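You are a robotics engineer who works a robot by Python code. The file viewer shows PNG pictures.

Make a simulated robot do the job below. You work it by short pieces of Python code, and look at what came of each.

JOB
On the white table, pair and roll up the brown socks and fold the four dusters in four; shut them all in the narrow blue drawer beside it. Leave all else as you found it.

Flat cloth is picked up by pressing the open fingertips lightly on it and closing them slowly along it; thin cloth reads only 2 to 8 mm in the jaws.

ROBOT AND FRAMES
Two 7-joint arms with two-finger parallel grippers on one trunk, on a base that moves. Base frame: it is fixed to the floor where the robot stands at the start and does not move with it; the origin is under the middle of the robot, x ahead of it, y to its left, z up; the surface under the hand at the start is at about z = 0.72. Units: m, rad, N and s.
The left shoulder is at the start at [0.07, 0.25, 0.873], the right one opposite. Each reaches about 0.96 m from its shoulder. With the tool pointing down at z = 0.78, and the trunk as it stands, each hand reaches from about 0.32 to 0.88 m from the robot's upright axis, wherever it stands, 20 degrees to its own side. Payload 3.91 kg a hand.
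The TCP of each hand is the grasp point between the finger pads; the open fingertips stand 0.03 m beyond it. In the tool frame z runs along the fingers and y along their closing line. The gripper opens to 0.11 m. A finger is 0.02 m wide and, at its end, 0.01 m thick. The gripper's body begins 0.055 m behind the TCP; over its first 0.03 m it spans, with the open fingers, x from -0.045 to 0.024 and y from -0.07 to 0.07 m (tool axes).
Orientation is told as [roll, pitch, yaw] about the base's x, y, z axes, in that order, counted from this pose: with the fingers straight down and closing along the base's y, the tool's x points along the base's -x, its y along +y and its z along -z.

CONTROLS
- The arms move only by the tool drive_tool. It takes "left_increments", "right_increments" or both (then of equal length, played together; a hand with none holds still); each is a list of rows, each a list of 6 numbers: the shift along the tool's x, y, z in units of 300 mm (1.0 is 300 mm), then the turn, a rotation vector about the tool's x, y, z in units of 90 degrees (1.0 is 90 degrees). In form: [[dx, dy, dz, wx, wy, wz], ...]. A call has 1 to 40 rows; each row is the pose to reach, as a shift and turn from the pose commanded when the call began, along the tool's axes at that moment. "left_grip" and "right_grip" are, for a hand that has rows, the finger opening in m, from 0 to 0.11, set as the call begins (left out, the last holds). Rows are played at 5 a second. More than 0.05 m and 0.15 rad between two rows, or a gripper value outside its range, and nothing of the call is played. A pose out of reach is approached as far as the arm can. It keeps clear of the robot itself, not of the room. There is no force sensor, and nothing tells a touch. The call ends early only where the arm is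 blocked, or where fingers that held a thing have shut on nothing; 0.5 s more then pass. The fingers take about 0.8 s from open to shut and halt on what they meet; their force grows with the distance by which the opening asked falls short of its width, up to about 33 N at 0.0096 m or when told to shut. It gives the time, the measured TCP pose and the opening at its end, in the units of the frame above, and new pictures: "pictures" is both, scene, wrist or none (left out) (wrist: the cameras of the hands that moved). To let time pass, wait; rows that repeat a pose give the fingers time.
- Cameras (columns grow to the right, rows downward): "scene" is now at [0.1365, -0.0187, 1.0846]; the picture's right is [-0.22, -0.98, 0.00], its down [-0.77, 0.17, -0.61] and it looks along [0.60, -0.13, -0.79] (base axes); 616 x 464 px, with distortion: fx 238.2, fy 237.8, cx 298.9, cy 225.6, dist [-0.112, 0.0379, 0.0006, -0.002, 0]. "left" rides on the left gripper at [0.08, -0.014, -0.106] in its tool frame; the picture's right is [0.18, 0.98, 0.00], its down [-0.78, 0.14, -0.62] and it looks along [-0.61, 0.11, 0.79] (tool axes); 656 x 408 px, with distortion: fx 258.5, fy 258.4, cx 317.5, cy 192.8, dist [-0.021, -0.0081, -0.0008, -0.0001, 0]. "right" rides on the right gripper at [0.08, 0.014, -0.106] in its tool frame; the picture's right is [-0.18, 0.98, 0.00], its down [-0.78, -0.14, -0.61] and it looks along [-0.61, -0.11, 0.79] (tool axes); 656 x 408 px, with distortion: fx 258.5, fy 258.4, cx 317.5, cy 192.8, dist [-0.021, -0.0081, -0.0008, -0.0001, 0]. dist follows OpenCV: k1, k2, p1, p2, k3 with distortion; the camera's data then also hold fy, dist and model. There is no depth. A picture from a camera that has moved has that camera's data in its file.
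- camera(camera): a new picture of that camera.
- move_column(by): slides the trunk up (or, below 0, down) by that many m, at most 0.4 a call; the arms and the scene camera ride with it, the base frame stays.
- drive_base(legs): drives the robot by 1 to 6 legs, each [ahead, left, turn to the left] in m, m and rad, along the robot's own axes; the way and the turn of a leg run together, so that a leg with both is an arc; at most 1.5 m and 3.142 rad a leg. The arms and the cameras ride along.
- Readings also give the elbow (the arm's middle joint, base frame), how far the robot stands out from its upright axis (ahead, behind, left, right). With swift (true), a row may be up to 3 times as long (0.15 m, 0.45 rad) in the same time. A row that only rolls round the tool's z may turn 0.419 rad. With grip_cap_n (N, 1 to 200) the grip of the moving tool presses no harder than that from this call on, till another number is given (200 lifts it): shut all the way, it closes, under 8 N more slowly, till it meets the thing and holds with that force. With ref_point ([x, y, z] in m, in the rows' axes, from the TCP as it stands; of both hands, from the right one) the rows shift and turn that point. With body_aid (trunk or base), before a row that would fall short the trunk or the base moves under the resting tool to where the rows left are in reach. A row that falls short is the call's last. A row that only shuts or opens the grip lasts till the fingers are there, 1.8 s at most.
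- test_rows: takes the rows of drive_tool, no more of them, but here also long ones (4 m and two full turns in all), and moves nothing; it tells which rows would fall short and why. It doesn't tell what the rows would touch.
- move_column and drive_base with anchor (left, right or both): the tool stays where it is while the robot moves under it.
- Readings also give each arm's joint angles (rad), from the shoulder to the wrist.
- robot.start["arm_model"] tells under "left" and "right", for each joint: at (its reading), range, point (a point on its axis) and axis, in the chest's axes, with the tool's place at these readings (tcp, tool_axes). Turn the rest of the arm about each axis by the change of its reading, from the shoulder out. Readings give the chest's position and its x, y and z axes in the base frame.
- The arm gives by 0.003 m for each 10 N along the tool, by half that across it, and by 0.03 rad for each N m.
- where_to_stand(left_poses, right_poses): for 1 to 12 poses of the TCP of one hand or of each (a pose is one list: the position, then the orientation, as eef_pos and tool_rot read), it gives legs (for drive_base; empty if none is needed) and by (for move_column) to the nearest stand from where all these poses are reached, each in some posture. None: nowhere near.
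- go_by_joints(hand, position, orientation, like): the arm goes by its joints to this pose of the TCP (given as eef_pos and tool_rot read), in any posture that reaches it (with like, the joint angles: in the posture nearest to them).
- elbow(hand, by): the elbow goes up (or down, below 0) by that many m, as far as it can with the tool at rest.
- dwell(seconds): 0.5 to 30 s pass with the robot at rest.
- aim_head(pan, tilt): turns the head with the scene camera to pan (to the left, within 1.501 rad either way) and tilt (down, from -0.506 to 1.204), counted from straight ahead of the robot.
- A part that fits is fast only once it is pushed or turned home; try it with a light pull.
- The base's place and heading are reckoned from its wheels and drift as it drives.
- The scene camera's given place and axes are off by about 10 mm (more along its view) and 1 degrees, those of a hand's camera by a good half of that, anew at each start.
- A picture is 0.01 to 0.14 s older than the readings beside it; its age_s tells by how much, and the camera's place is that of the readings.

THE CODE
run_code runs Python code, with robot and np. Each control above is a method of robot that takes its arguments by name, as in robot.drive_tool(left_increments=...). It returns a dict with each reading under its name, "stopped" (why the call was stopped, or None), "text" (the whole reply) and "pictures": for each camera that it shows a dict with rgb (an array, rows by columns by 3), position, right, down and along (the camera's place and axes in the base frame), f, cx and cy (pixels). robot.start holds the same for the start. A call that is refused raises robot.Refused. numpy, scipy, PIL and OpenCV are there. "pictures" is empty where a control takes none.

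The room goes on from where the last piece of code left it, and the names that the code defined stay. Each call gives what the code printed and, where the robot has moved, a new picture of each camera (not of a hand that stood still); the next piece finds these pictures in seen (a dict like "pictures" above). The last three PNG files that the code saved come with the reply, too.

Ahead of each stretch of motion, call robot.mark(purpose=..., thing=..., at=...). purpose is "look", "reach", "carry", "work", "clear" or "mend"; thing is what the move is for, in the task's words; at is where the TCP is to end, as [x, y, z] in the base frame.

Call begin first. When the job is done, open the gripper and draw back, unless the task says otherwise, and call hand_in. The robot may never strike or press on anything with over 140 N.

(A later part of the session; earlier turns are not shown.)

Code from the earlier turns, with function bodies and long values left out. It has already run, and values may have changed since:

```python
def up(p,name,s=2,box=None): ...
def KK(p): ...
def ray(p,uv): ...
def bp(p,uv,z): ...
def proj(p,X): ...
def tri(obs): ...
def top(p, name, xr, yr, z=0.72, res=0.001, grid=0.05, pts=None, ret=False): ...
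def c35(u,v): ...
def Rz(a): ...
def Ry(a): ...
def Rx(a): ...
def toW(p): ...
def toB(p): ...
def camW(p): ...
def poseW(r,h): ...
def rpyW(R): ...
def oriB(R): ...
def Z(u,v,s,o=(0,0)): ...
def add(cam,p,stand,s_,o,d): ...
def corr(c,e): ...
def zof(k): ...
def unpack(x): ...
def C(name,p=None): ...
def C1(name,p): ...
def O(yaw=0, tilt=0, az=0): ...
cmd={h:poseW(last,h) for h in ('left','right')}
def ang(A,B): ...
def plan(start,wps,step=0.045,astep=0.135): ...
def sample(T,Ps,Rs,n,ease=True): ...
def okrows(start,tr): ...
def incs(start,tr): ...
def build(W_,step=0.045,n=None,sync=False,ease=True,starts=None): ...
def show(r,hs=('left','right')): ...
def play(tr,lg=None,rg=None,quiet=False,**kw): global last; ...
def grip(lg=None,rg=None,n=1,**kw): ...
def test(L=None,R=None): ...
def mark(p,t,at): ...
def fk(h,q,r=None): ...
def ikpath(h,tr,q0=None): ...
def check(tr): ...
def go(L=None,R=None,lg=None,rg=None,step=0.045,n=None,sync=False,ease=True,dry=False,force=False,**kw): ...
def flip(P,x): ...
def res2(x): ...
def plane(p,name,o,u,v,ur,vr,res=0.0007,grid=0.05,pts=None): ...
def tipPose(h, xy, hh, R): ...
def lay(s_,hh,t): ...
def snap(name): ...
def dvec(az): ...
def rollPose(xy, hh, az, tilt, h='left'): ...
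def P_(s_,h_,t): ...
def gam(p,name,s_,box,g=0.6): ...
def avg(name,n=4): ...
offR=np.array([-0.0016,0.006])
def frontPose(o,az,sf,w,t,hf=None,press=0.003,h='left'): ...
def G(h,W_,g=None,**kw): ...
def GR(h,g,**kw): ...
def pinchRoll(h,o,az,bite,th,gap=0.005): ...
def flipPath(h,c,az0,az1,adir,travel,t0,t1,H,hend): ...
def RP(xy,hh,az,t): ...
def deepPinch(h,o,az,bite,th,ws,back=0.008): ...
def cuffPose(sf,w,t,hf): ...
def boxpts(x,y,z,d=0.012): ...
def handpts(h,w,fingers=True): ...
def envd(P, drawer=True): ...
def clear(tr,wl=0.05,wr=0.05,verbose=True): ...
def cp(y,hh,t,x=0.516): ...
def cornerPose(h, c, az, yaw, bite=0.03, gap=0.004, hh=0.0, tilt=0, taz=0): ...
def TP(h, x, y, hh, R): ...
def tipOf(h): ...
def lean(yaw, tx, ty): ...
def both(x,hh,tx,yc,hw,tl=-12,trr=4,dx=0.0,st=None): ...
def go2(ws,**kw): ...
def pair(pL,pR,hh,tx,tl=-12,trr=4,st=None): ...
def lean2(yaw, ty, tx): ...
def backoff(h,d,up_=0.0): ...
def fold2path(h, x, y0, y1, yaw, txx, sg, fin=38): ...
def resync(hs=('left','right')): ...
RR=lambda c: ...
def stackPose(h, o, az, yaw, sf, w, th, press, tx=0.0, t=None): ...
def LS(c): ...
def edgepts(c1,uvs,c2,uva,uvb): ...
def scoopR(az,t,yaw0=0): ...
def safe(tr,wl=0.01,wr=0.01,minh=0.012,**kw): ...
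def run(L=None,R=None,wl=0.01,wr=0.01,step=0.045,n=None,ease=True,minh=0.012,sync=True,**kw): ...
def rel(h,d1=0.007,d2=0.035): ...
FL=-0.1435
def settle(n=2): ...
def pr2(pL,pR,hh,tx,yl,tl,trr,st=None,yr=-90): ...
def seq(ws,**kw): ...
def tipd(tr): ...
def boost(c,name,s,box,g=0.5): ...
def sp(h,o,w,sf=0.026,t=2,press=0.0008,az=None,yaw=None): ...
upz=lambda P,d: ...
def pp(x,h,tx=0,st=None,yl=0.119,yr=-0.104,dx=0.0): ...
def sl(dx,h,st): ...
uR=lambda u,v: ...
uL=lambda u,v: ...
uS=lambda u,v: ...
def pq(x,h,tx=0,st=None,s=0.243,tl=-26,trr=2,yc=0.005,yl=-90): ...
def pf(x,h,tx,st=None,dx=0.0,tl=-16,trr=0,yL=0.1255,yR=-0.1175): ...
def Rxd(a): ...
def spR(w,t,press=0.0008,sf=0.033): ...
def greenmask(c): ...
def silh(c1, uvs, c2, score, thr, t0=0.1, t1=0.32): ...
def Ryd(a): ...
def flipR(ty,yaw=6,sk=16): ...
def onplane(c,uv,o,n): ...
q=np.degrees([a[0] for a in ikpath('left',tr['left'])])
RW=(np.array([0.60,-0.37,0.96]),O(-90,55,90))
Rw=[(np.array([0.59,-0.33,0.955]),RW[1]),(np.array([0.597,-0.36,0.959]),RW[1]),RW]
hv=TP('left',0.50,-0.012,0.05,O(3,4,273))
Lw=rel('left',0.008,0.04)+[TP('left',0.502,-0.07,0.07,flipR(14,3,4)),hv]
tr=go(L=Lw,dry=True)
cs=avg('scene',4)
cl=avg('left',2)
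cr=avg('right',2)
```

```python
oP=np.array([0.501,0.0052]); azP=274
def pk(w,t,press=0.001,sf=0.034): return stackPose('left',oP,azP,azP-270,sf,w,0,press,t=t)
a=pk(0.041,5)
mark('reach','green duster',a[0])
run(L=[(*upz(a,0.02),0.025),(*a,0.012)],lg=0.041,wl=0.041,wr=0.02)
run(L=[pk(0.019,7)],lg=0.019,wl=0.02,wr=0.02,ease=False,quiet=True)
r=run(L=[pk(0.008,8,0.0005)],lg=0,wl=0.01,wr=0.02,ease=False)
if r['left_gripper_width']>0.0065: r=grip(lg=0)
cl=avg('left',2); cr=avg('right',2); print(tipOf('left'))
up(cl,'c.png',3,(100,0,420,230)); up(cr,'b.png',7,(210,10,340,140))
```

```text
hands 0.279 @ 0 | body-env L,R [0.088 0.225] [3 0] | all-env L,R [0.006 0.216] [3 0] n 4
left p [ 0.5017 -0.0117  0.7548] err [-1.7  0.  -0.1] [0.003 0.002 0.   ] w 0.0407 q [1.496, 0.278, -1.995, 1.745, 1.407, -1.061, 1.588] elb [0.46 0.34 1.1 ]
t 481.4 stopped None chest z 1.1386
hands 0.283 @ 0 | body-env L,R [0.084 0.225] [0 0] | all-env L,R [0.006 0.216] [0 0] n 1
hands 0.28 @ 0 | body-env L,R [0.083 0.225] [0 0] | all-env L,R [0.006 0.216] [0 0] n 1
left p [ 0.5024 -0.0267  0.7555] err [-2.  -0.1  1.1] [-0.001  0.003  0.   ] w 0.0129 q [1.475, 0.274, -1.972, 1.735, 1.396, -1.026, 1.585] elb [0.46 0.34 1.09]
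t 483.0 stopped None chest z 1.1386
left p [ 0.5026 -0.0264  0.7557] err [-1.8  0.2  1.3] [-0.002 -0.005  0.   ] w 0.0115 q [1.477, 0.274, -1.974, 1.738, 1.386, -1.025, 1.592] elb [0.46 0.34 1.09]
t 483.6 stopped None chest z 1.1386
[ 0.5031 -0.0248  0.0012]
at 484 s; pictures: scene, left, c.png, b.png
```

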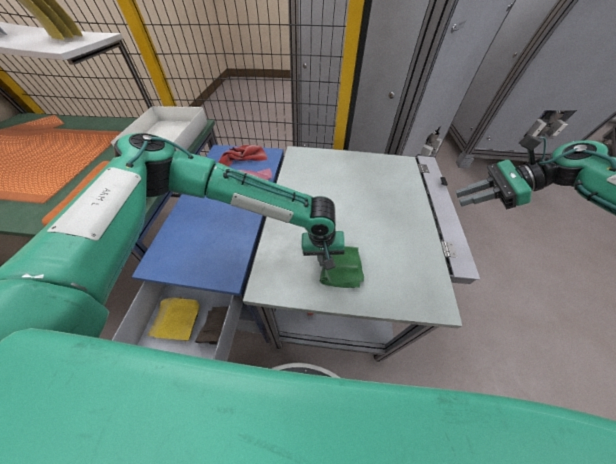

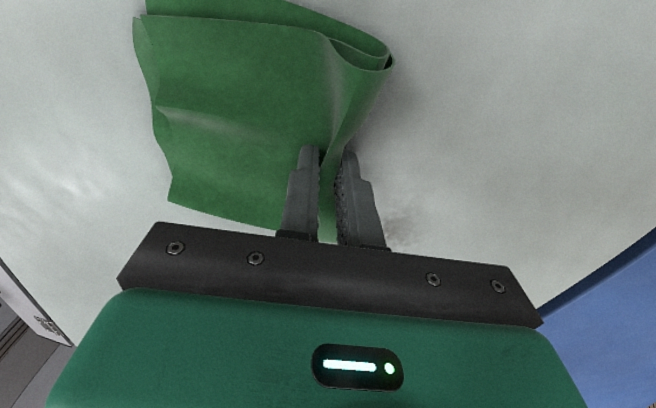

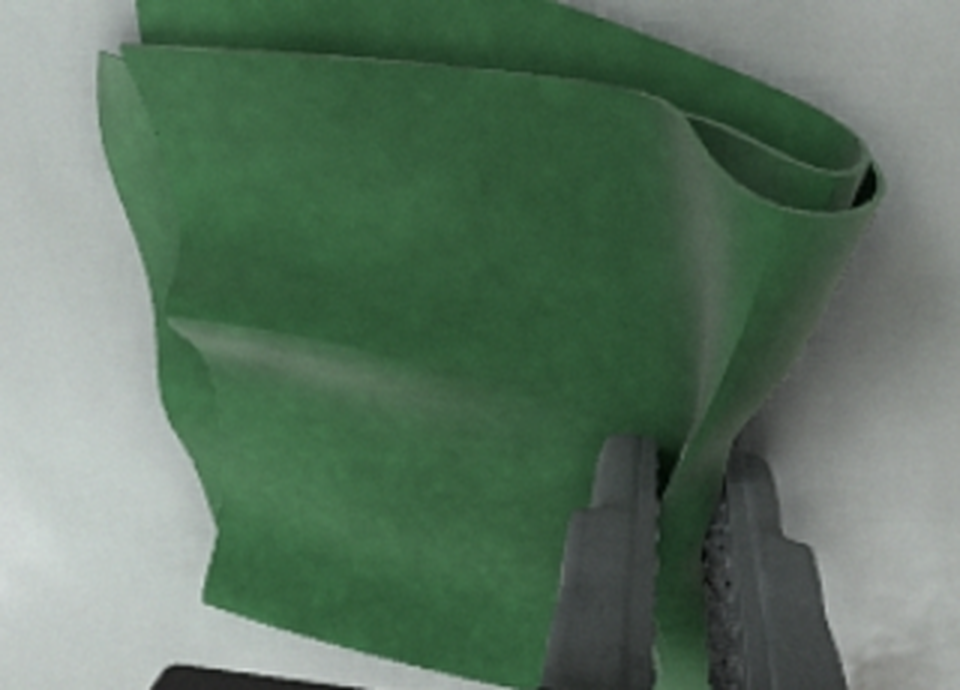

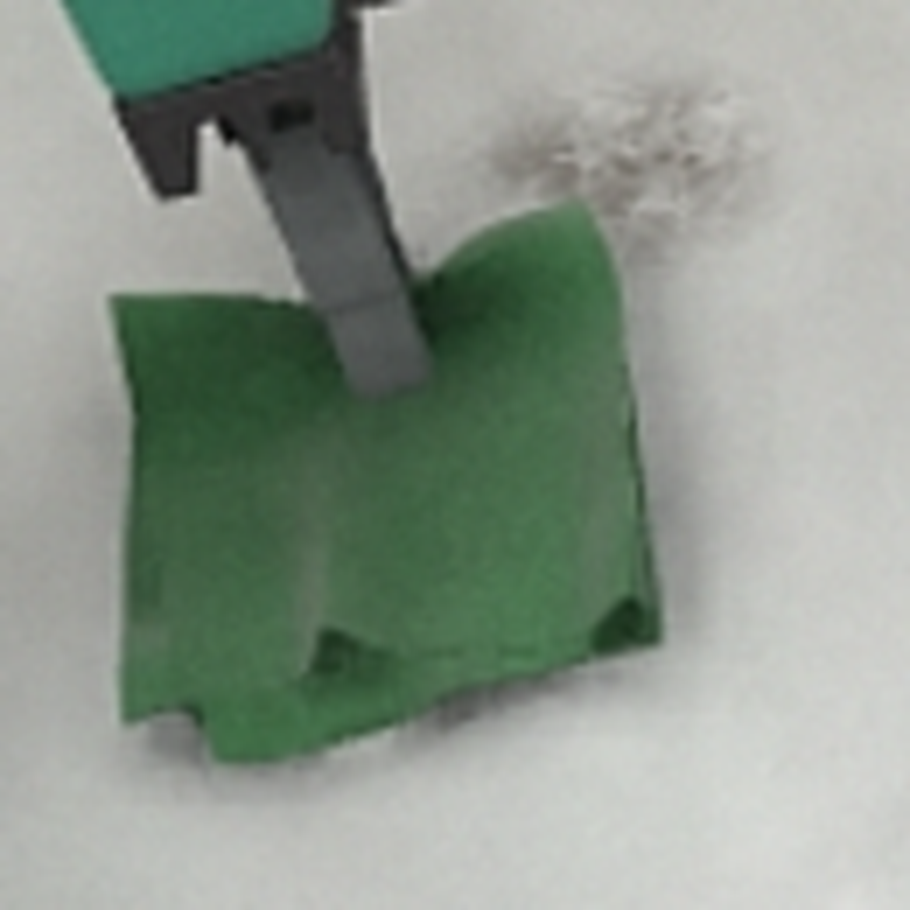

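```python
cl=avg('left',8); gam(cl,'a.png',8,(280,110,400,245),0.7); cs=avg('scene',6); gam(cs,'b.png',12,(305,235,375,295),0.8)
r=robot.camera(camera='left'); print(r['text'][:400])
```

```text
taken
at 484 s; pictures: a.png, b.png
```

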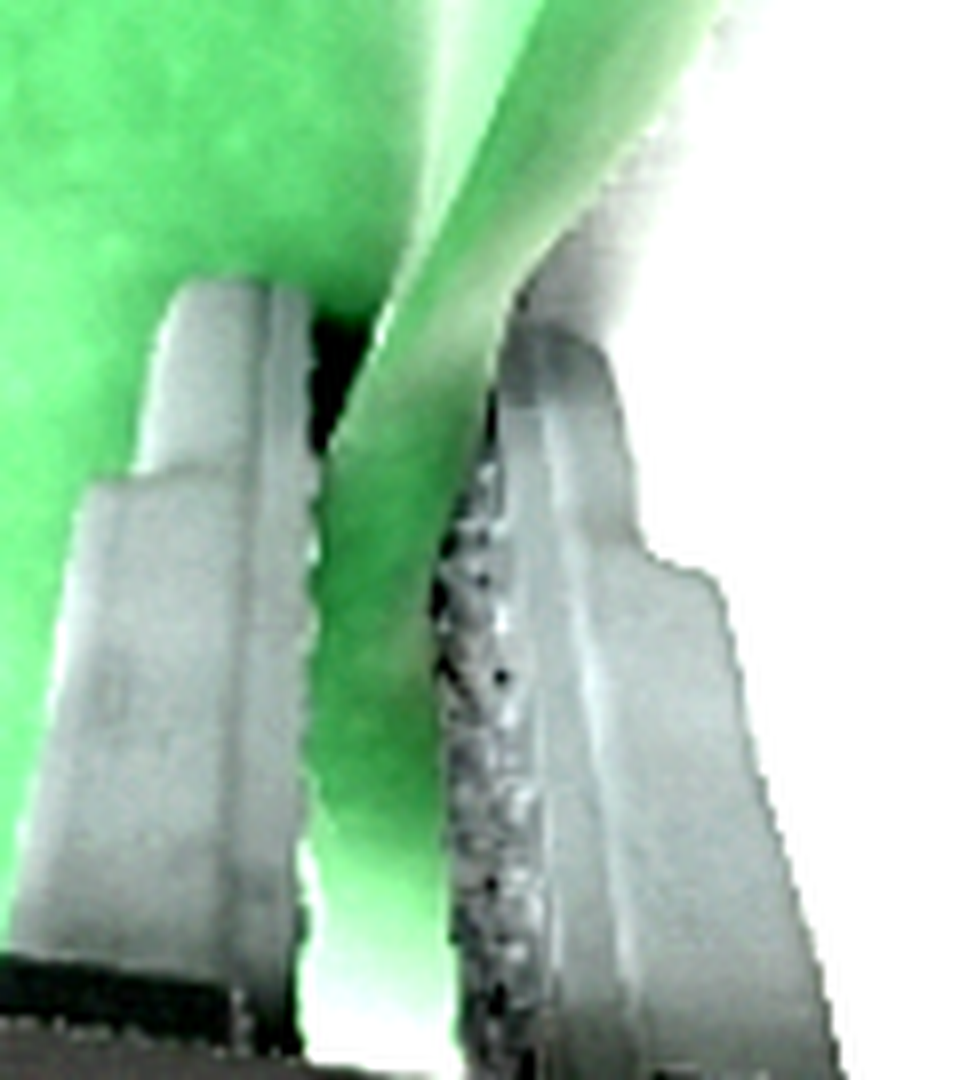

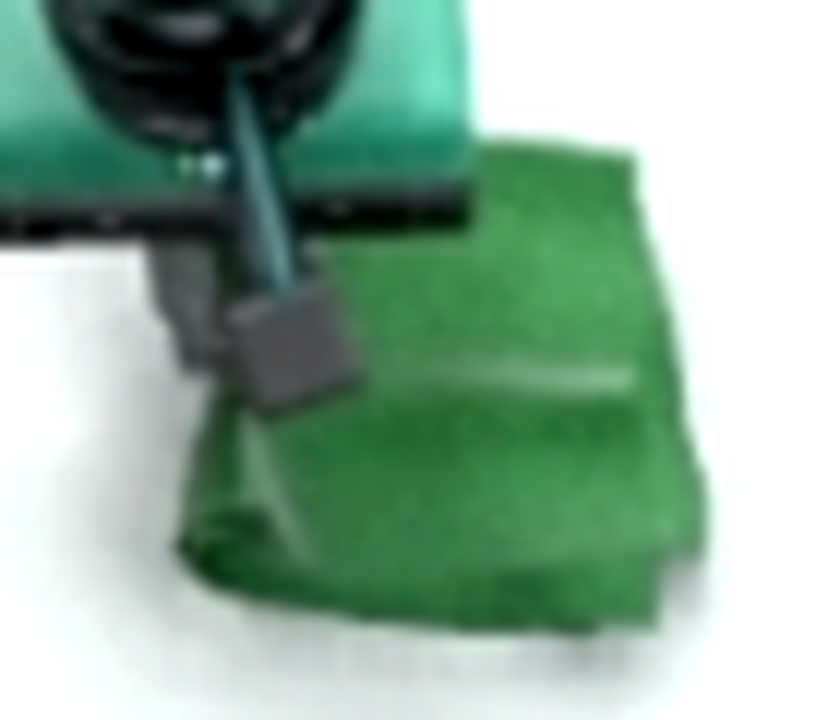

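```python
Lw=[(*TP('left',0.50,-0.027,0.04,O(4,5,274)),0.025),(*TP('left',0.495,-0.03,0.135,O(0,0,0)),0.035)]
mark('carry','green duster',TP('left',0.183,0.41,FL+0.018,O(-180,30,90))[0])
run(L=Lw,wl=0.012,wr=0.02)
cl=avg('left',2); cr=avg('right',2); cs=avg('scene',3)
up(cl,'c.png',4,(220,0,440,230)); up(cr,'b.png',5,(190,0,370,140)); up(cs,'a.png',8,(285,205,385,300))
```

```text
hands 0.237 @ 5 | body-env L,R [0.092 0.225] [0 0] | all-env L,R [0.014 0.216] [0 0] n 6
left p [ 0.4946 -0.0366  0.8887] err [-2.  -0.6  0.2] [ 0.002  0.002 -0.004] w 0.0037 q [1.695, 0.225, -1.868, 1.801, 1.628, -1.283, 1.545] elb [0.46 0.32 1.19]
t 485.5 stopped None chest z 1.1419
at 488 s; pictures: scene, left, c.png, b.png, a.png
```

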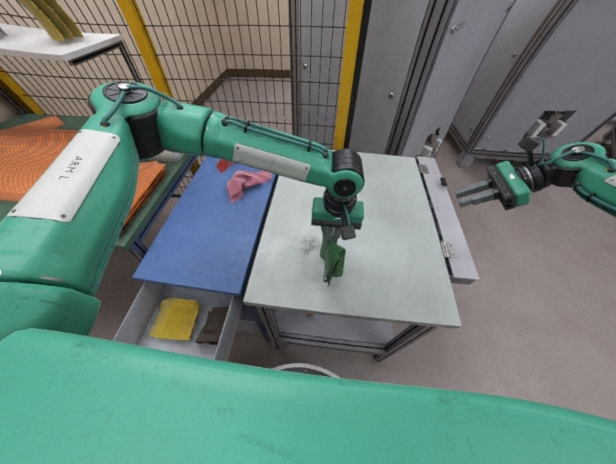

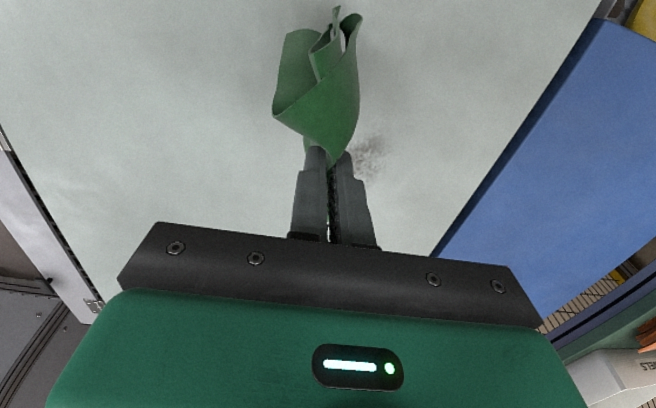

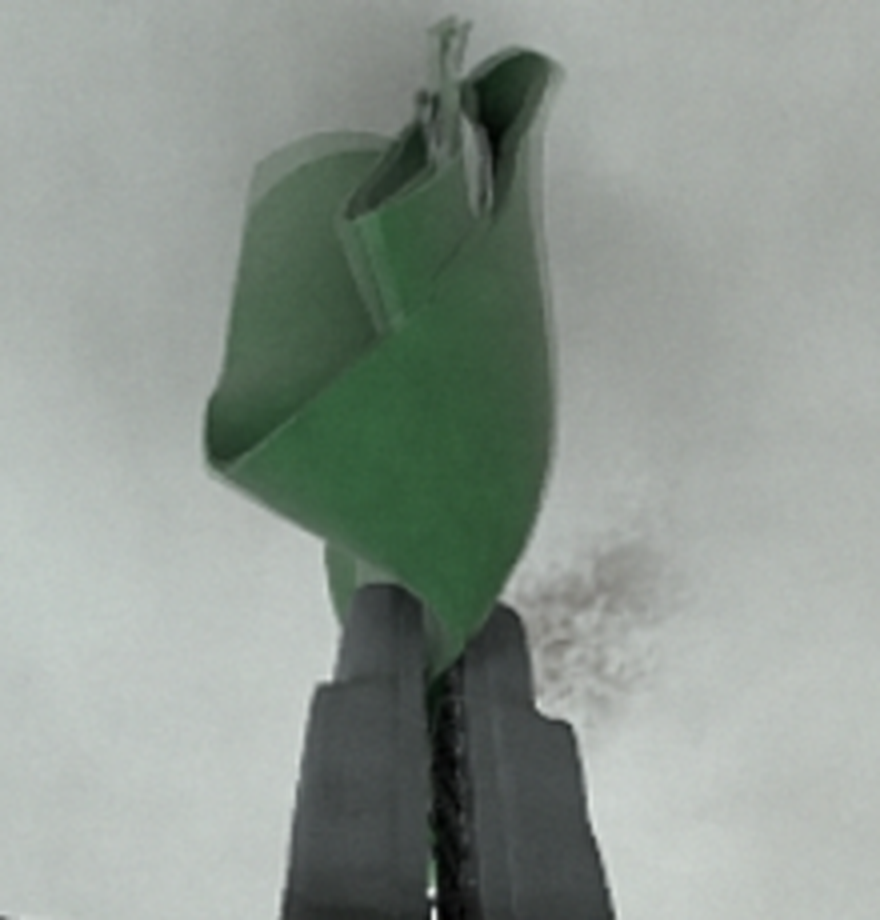

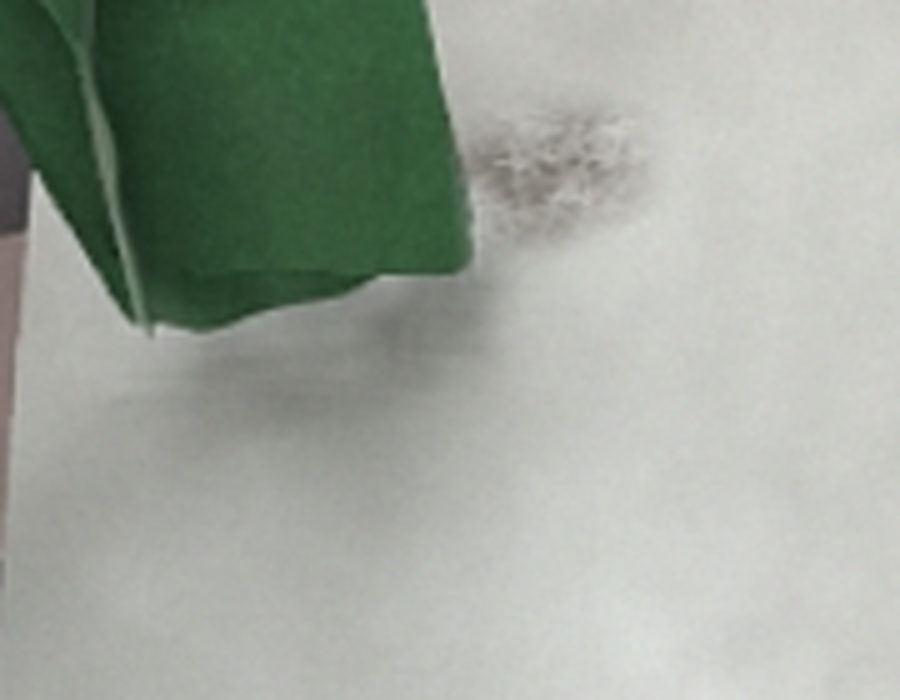

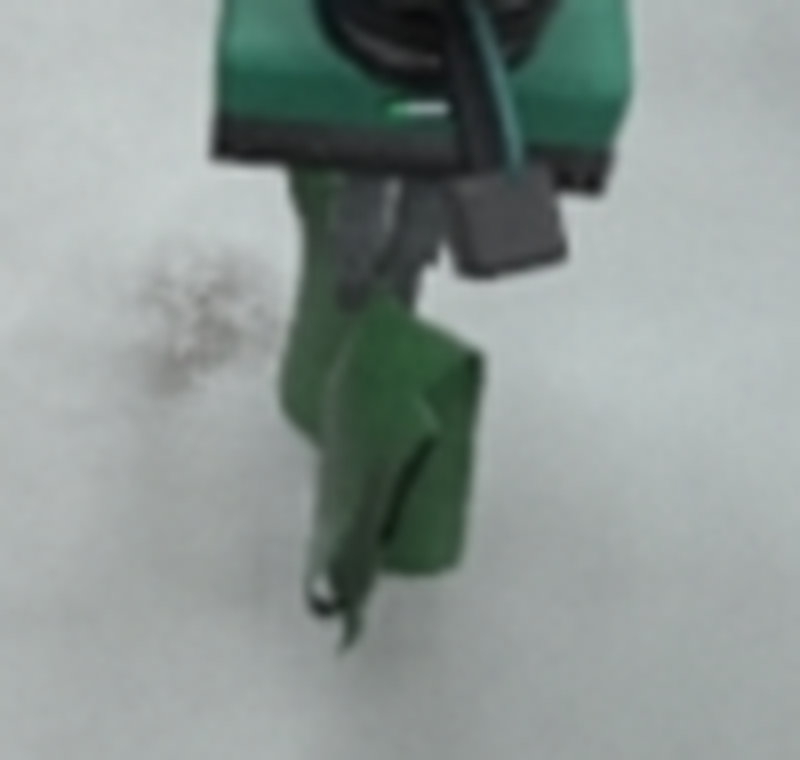

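```python
cs=snap('scene'); cr=snap('right'); cl=snap('left')
for uv in [(150,330),(205,332),(380,278),(465,270),(30,175)]:
    print(uv,np.round(onplane(cr,Z(*uv,5,(190,0)),np.array([0.495,-0.035,0.8]),np.array([0,1,0]))-[0,0,0.7145],3))
Lw=[(*TP('left',0.495,-0.022,0.112,lean(0,0,-3)),0.025),(*TP('left',0.495,0.008,0.096,lean(0,0,-12)),0.025),(*TP('left',0.495,0.045,0.064,lean(0,0,-26)),0.025),(*TP('left',0.495,0.082,0.018,lean(0,0,-40)),0.025)]
mark('mend','green duster',Lw[-1][0])
run(L=Lw,wl=0.005,wr=0.02)
cl=avg('left',2); cr=avg('right',2); cs=avg('scene',3)
up(cl,'c.png',4,(160,0,400,230)); up(cr,'b.png',6,(200,0,360,130)); top(cs,'a.png',(0.38,0.66),(-0.15,0.20),z=0.7145,res=0.0005)
```

```text
(150, 330) [ 0.427 -0.035  0.022]
(205, 332) [ 0.444 -0.035  0.017]
(380, 278) [ 0.512 -0.035  0.024]
(465, 270) [ 0.542 -0.035  0.02 ]
(30, 175) [ 0.422 -0.035  0.089]
hands 0.241 @ 0 | body-env L,R [0.046 0.225] [8 0] | all-env L,R [0.017 0.216] [8 0] n 9
left p [0.4943 0.0943 0.7652] err [-2.3 -1.   0.7] [ 0.    -0.005  0.   ] w 0.0033 q [1.272, 0.82, -1.829, 1.908, 1.641, -0.585, 0.887] elb [0.34 0.53 1.05]
t 490.8 stopped None chest z 1.1419
at 491 s; pictures: scene, left, c.png, b.png, a.png
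```

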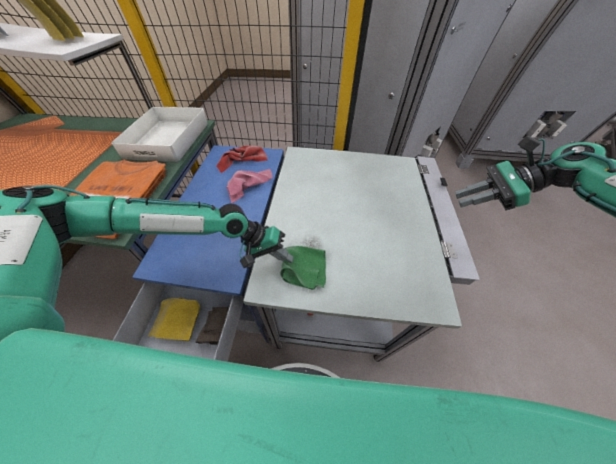

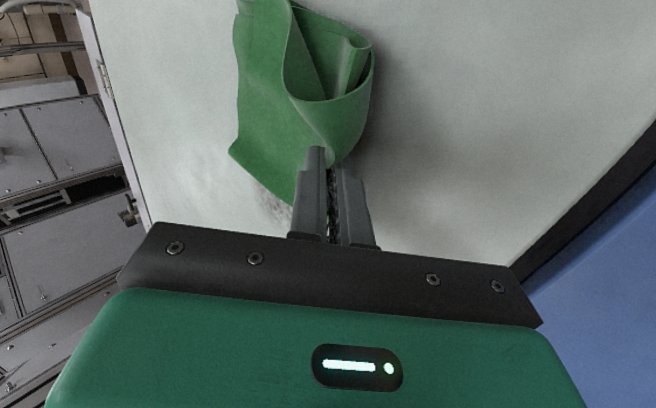

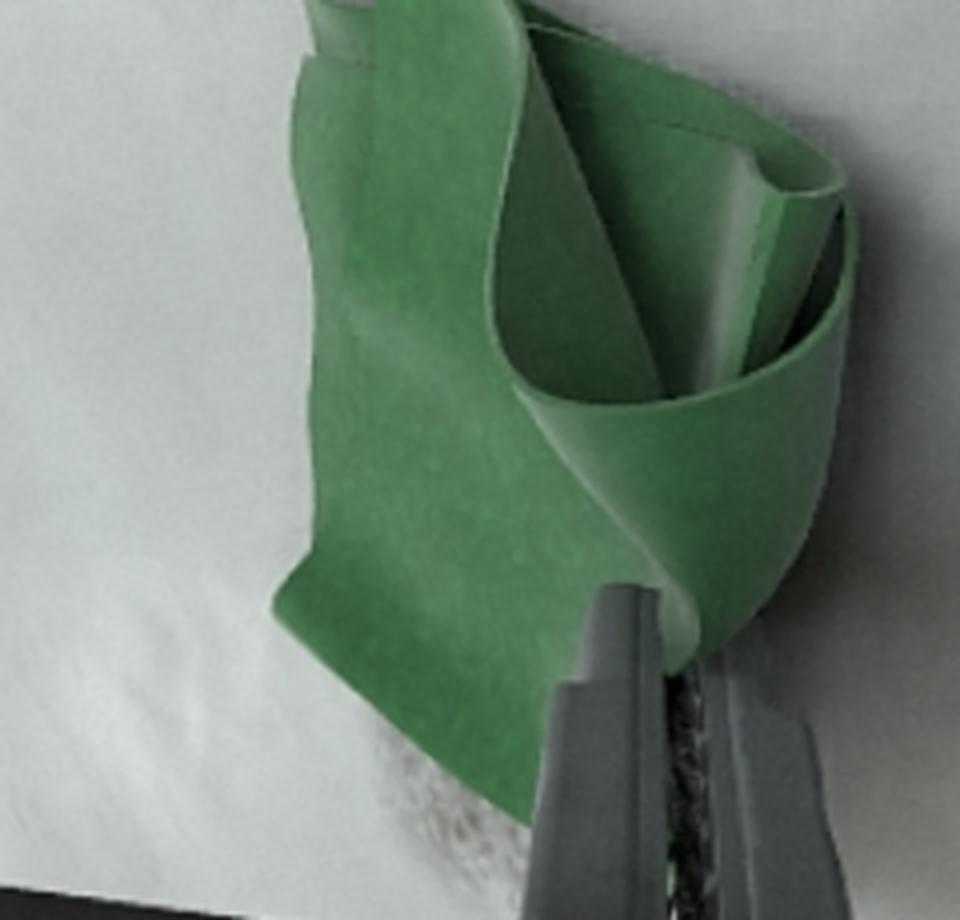

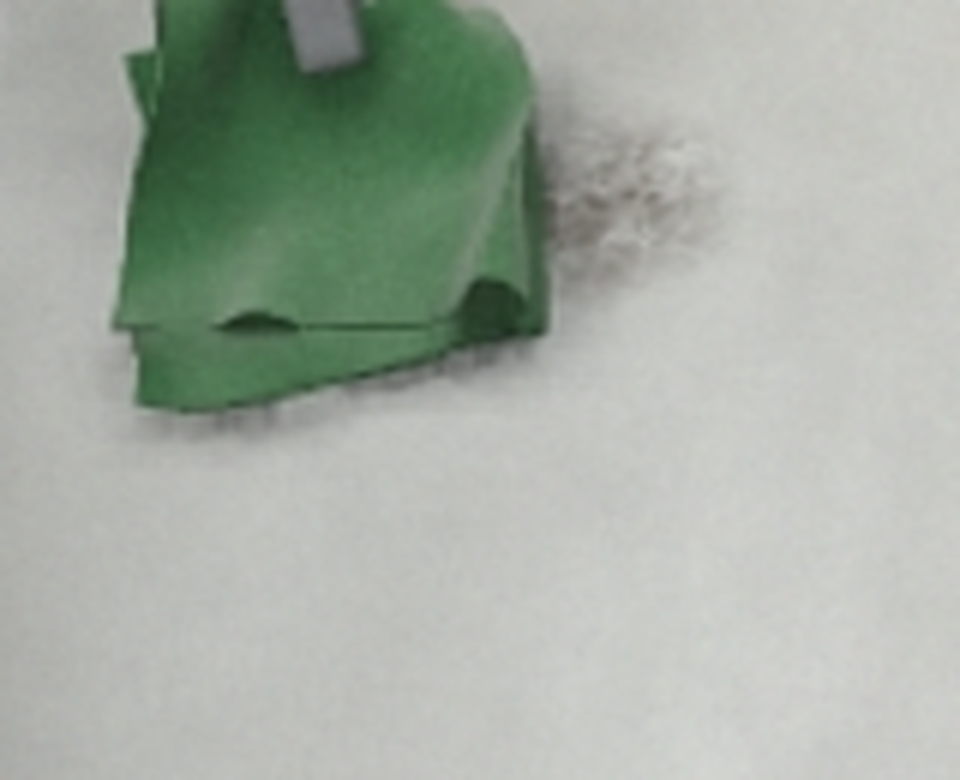

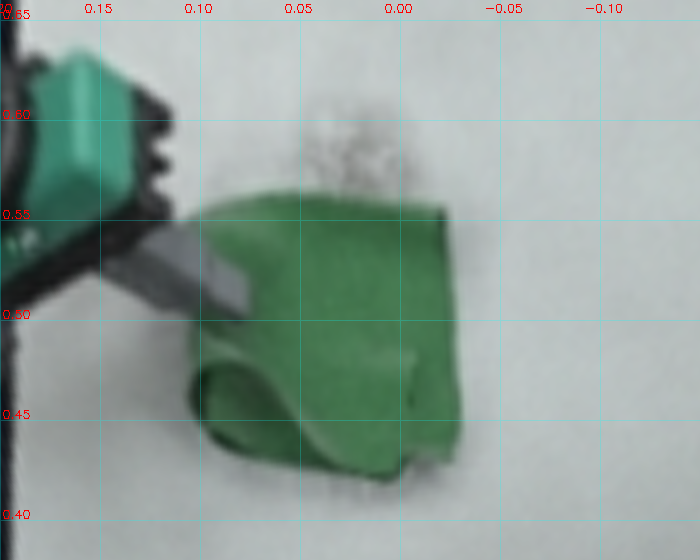

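```python
hv=TP('left',0.495,0.105,0.055,lean(0,0,-20))
grip(lg=0.02,quiet=True)
run(L=rel('left',0.008,0.035)+[hv],wl=0.02,wr=0.02)
cl=avg('left',2); cr=avg('right',2); cs=avg('scene',3)
up(cl,'c.png',4,(140,0,380,230)); up(cr,'b.png',6,(200,0,360,130)); top(cs,'a.png',(0.38,0.66),(-0.15,0.20),z=0.7145,res=0.0005)
```

```text
hands 0.41 @ 7 | body-env L,R [0.047 0.225] [0 0] | all-env L,R [0.013 0.216] [0 0] n 8
left p [0.4943 0.1083 0.8074] err [-2.3 -1.   0.7] [0.004 0.    0.002] w 0.0204 q [1.497, 0.738, -1.913, 1.991, 1.464, -0.906, 1.244] elb [0.38 0.5  1.11]
t 493.7 stopped None chest z 1.1417
at 494 s; pictures: scene, left, c.png, b.png, a.png
```

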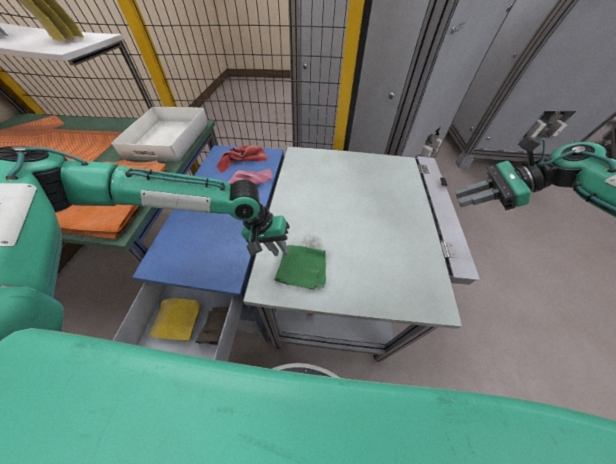

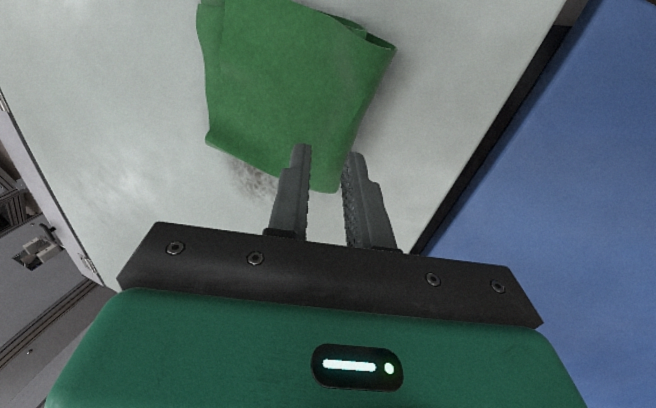

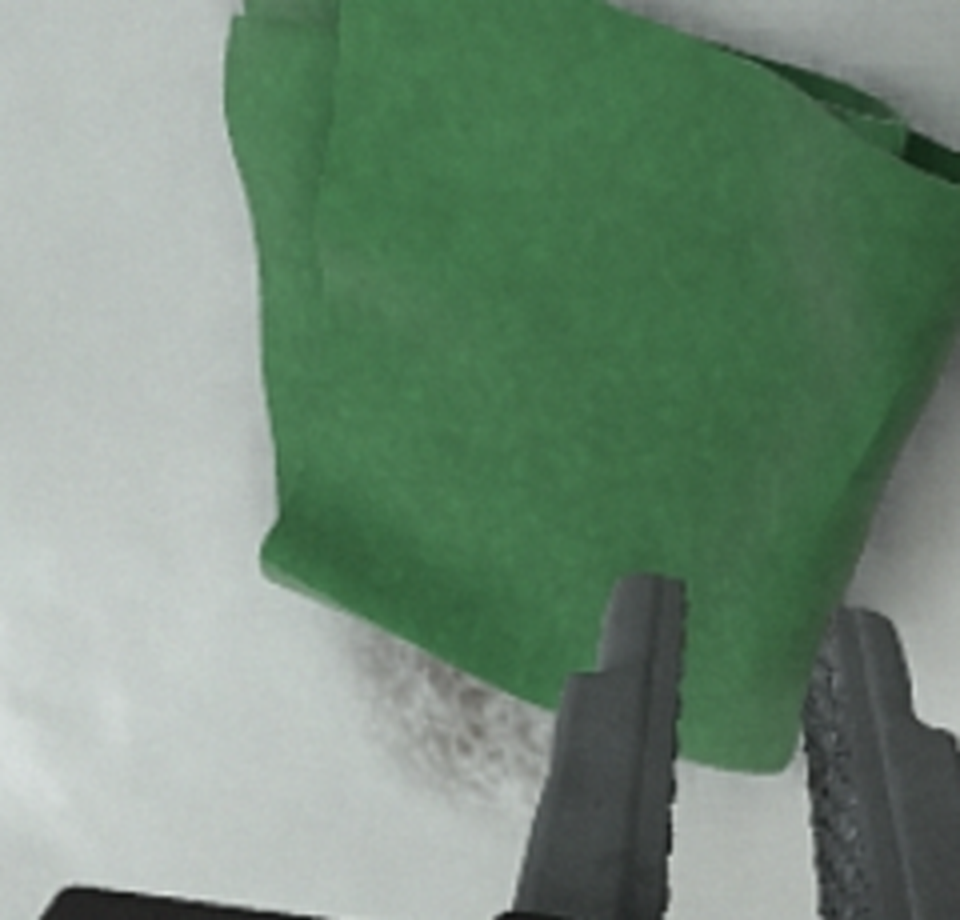

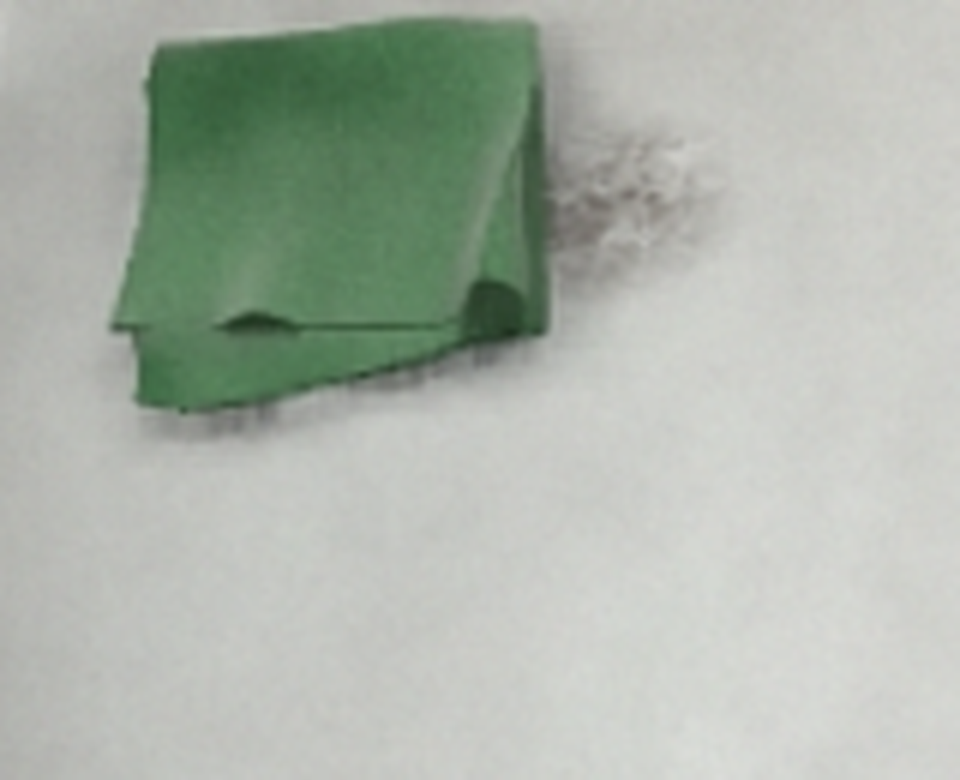

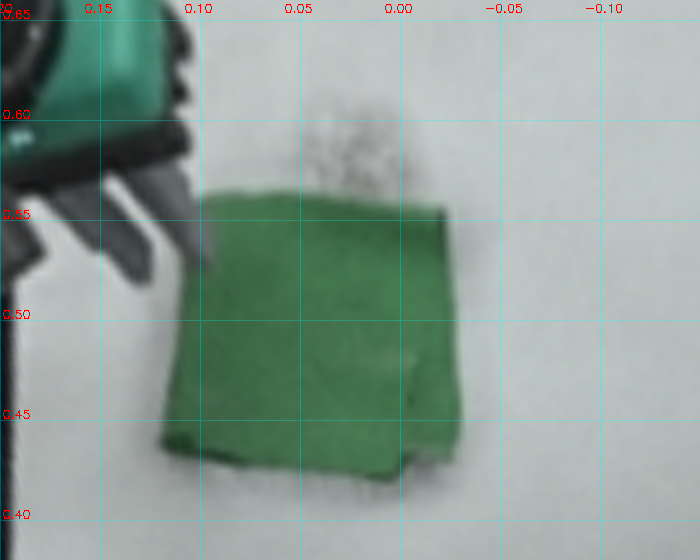

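```python
L_=LS(cl)
up(cl,'a.png',10,(320,5,410,85))
for nm,uv,h in [('inner near',Z(905,135,4,(140,0)),0.006),('outer near',(396,47),0.009),('outer mid',Z(870,530,4,(140,0)),0.012),('outer far',Z(795,750,4,(140,0)),0.015)]:
    print(nm,np.round(bp(L_,uv,0.7145+h),4))
print(tri([(L_,(395,48)),(cr,Z(155,47,6,(200,0)))]))
print(tri([(L_,Z(785,768,4,(140,0))),(cr,Z(530,22,6,(200,0)))]))
top(L_,'b.png',(0.40,0.60),(-0.05,0.15),z=0.7225,res=0.00025,grid=0.02)
```

```text
inner near [0.4281 0.0985 0.7205]
outer near [0.4308 0.1186 0.7235]
outer mid [0.4873 0.1112 0.7265]
outer far [0.5359 0.1096 0.7295]
(array([0.431 , 0.1188, 0.7297]), [array([-0. ,  0.5]), array([-0.1,  0.1])])
(array([0.5541, 0.1077, 0.7155]), [array([0.2, 2.6]), array([-0.7,  1.2])])
at 494 s; pictures: a.png, b.png
```

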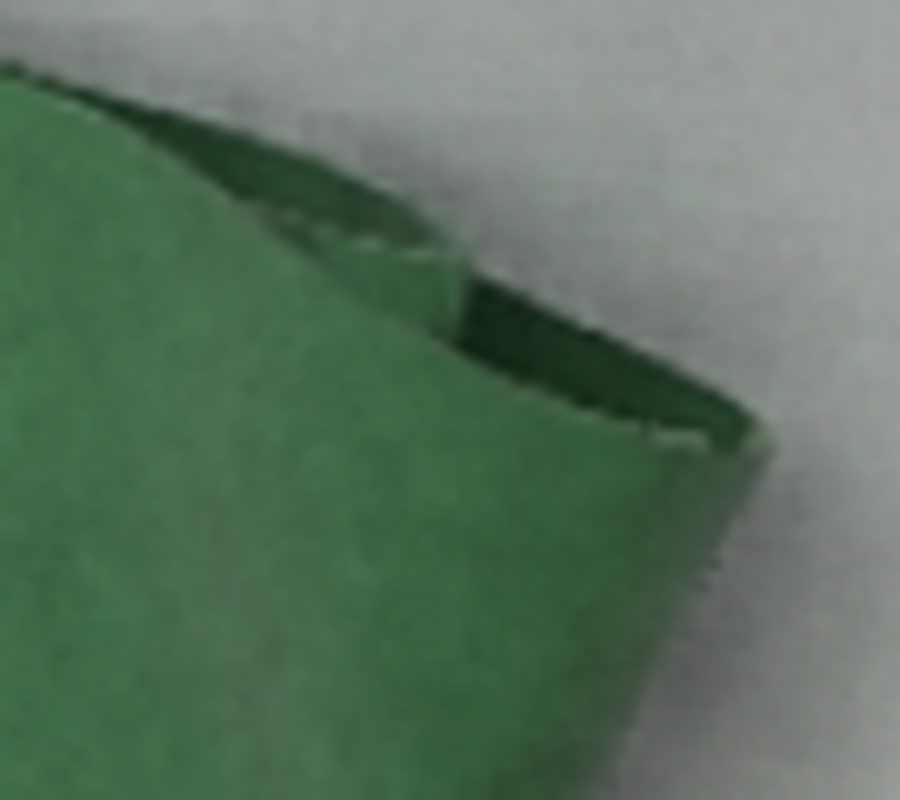

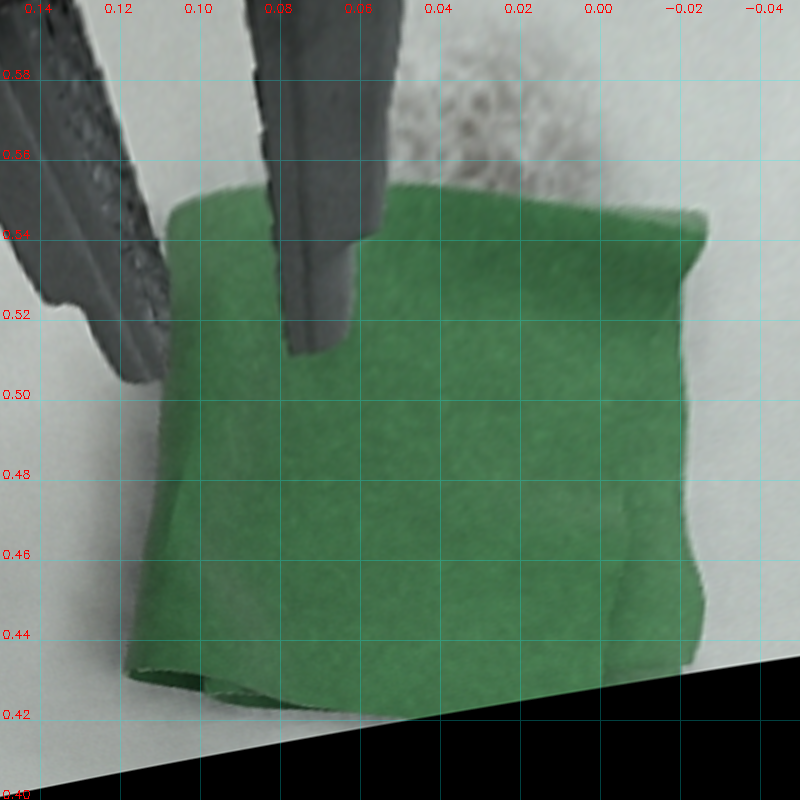

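```python
oP=np.array([0.493,0.1112]); azP=267
def pk(w,t,press=0.0015,sf=0.040): return stackPose('left',oP,azP,azP-270,sf,w,0,press,t=t)
a=pk(0.047,2)
mark('mend','green duster',a[0])
run(L=[(*upz(a,0.028),0.025),(*a,0.012)],lg=0.047,wl=0.047,wr=0.02)
run(L=[pk(0.022,3)],lg=0.022,wl=0.022,wr=0.02,ease=False)
cl=avg('left',2); cr=avg('right',2)
up(cl,'c.png',4,(200,0,440,230)); up(cr,'b.png',6,(200,0,360,130))
```

```text
hands 0.372 @ 2 | body-env L,R [0.09  0.225] [5 0] | all-env L,R [0.006 0.216] [5 0] n 6
left p [0.4916 0.0884 0.7543] err [-2.2 -1.3  1.2] [ 0.002  0.003 -0.003] w 0.0474 q [1.494, 0.501, -2.019, 1.883, 1.347, -1.101, 1.389] elb [0.43 0.42 1.11]
t 495.1 stopped None chest z 1.1422
hands 0.369 @ 0 | body-env L,R [0.088 0.225] [0 0] | all-env L,R [0.006 0.216] [0 0] n 1
left p [0.4907 0.076  0.7545] err [-2.4 -1.8  1.5] [-0.002  0.002 -0.004] w 0.0296 q [1.484, 0.485, -2.005, 1.876, 1.346, -1.093, 1.4] elb [0.43 0.42 1.1 ]
t 496.3 stopped None chest z 1.142
at 497 s; pictures: scene, left, c.png, b.png
```

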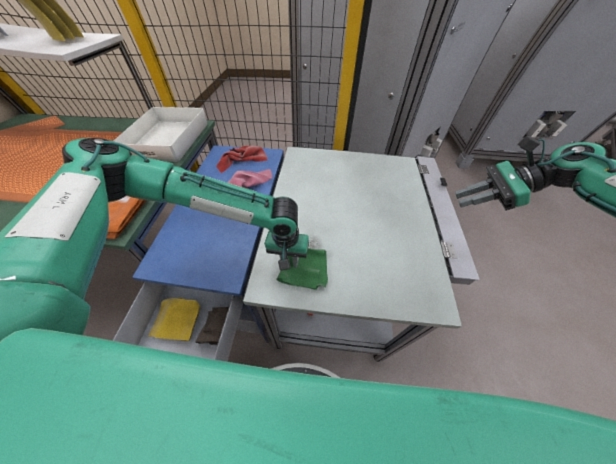

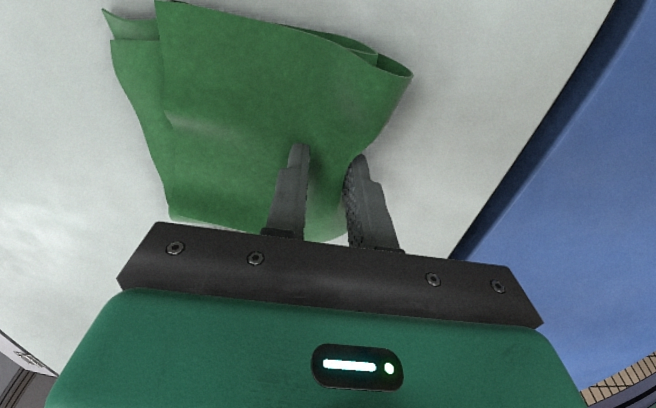

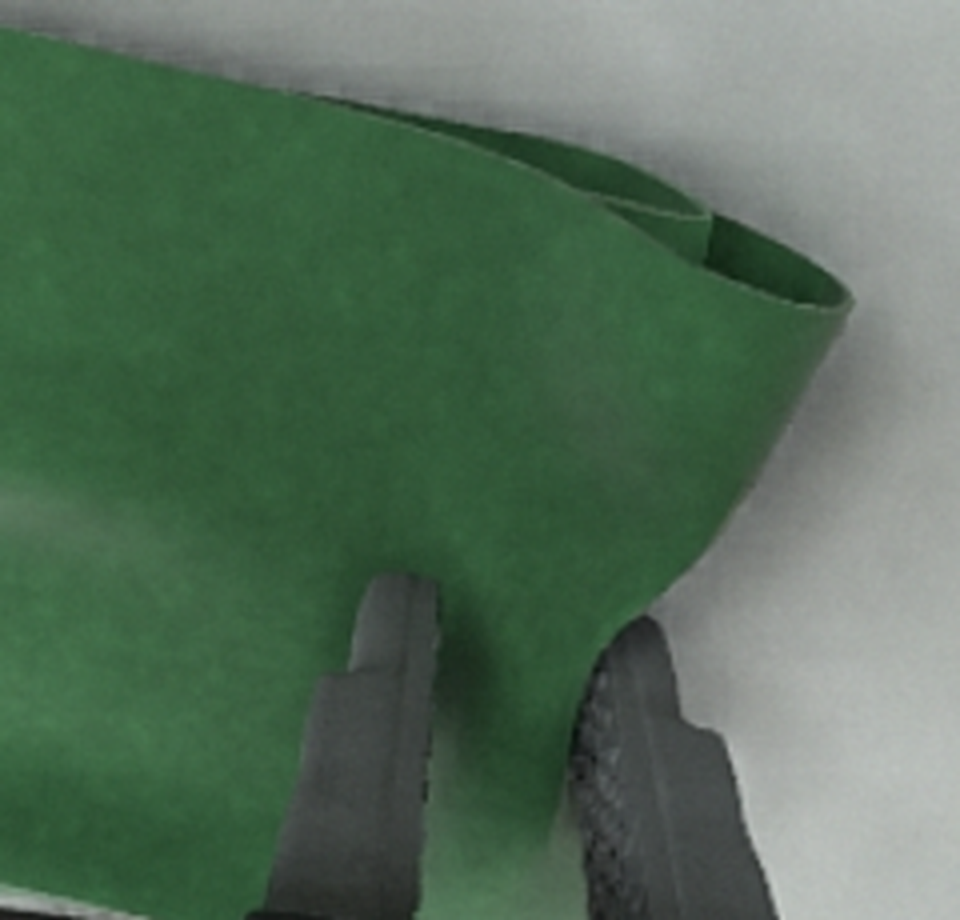

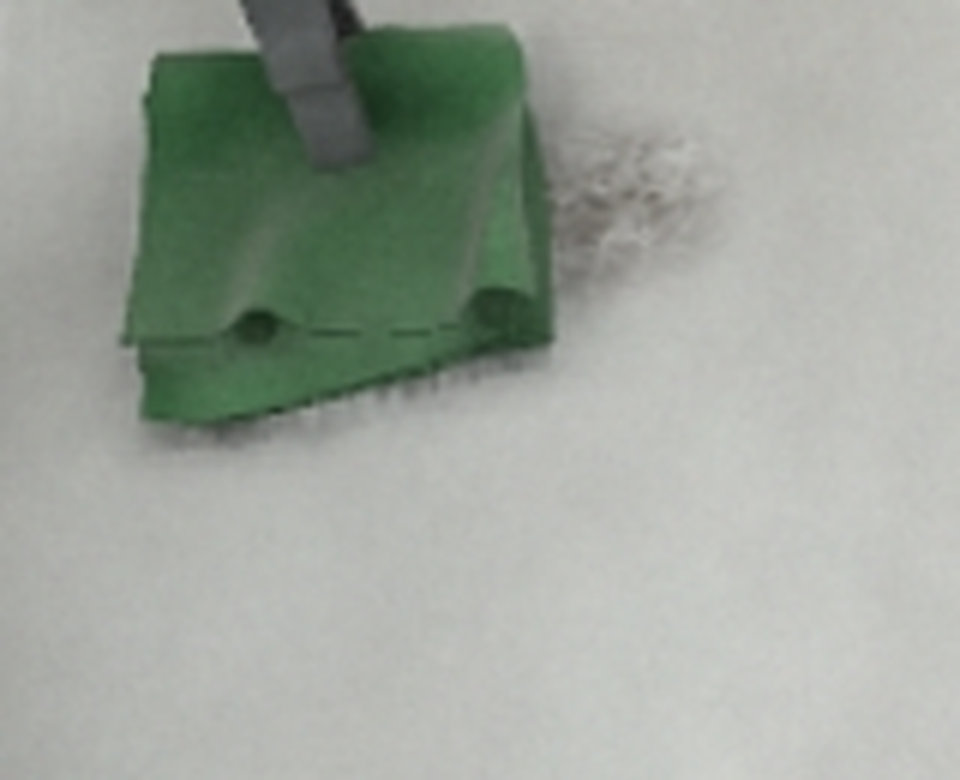

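```python
cl=avg('left',8); gam(cl,'a.png',8,(270,110,400,245),0.7); cr=avg('right',8); gam(cr,'b.png',16,(230,0,290,45),0.7)
L_=LS(cl); p,R=cmd['left']; p=p+np.array([offR[0],offR[1],-0.009])+np.array([-0.0024,-0.0018,0.0015])
for w in (0.022,0.026,0.03): print(w,[np.round((proj(L_,p+R@np.array([0.01,s*w/2,0.03]))-[270,110]+.5)*8) for s in (-1,1)])
for d in (0,0.005,0.01,0.015,0.02): print(d,np.round((proj(L_,p+R@np.array([0.01,0.0115,0.03-d]))-[270,110]+.5)*8),np.round((proj(L_,p+R@np.array([-0.01,0.0115,0.03-d]))-[270,110]+.5)*8),np.round((proj(cr,p+R@np.array([-0.01,0.0115,0.03-d]))-[230,0]+.5)*16))
```

```text
0.022 [array([335., 272.]), array([633., 321.])]
0.026 [array([308., 267.]), array([660., 326.])]
0.03 [array([280., 263.]), array([686., 330.])]
0 [640. 322.] [576. 545.] [507. 271.]
0.005 [646. 356.] [581. 582.] [493. 232.]
0.01 [653. 392.] [585. 621.] [479. 193.]
0.015 [660. 430.] [590. 662.] [464. 153.]
0.02 [667. 469.] [594. 704.] [450. 112.]
at 497 s; pictures: a.png, b.png
```

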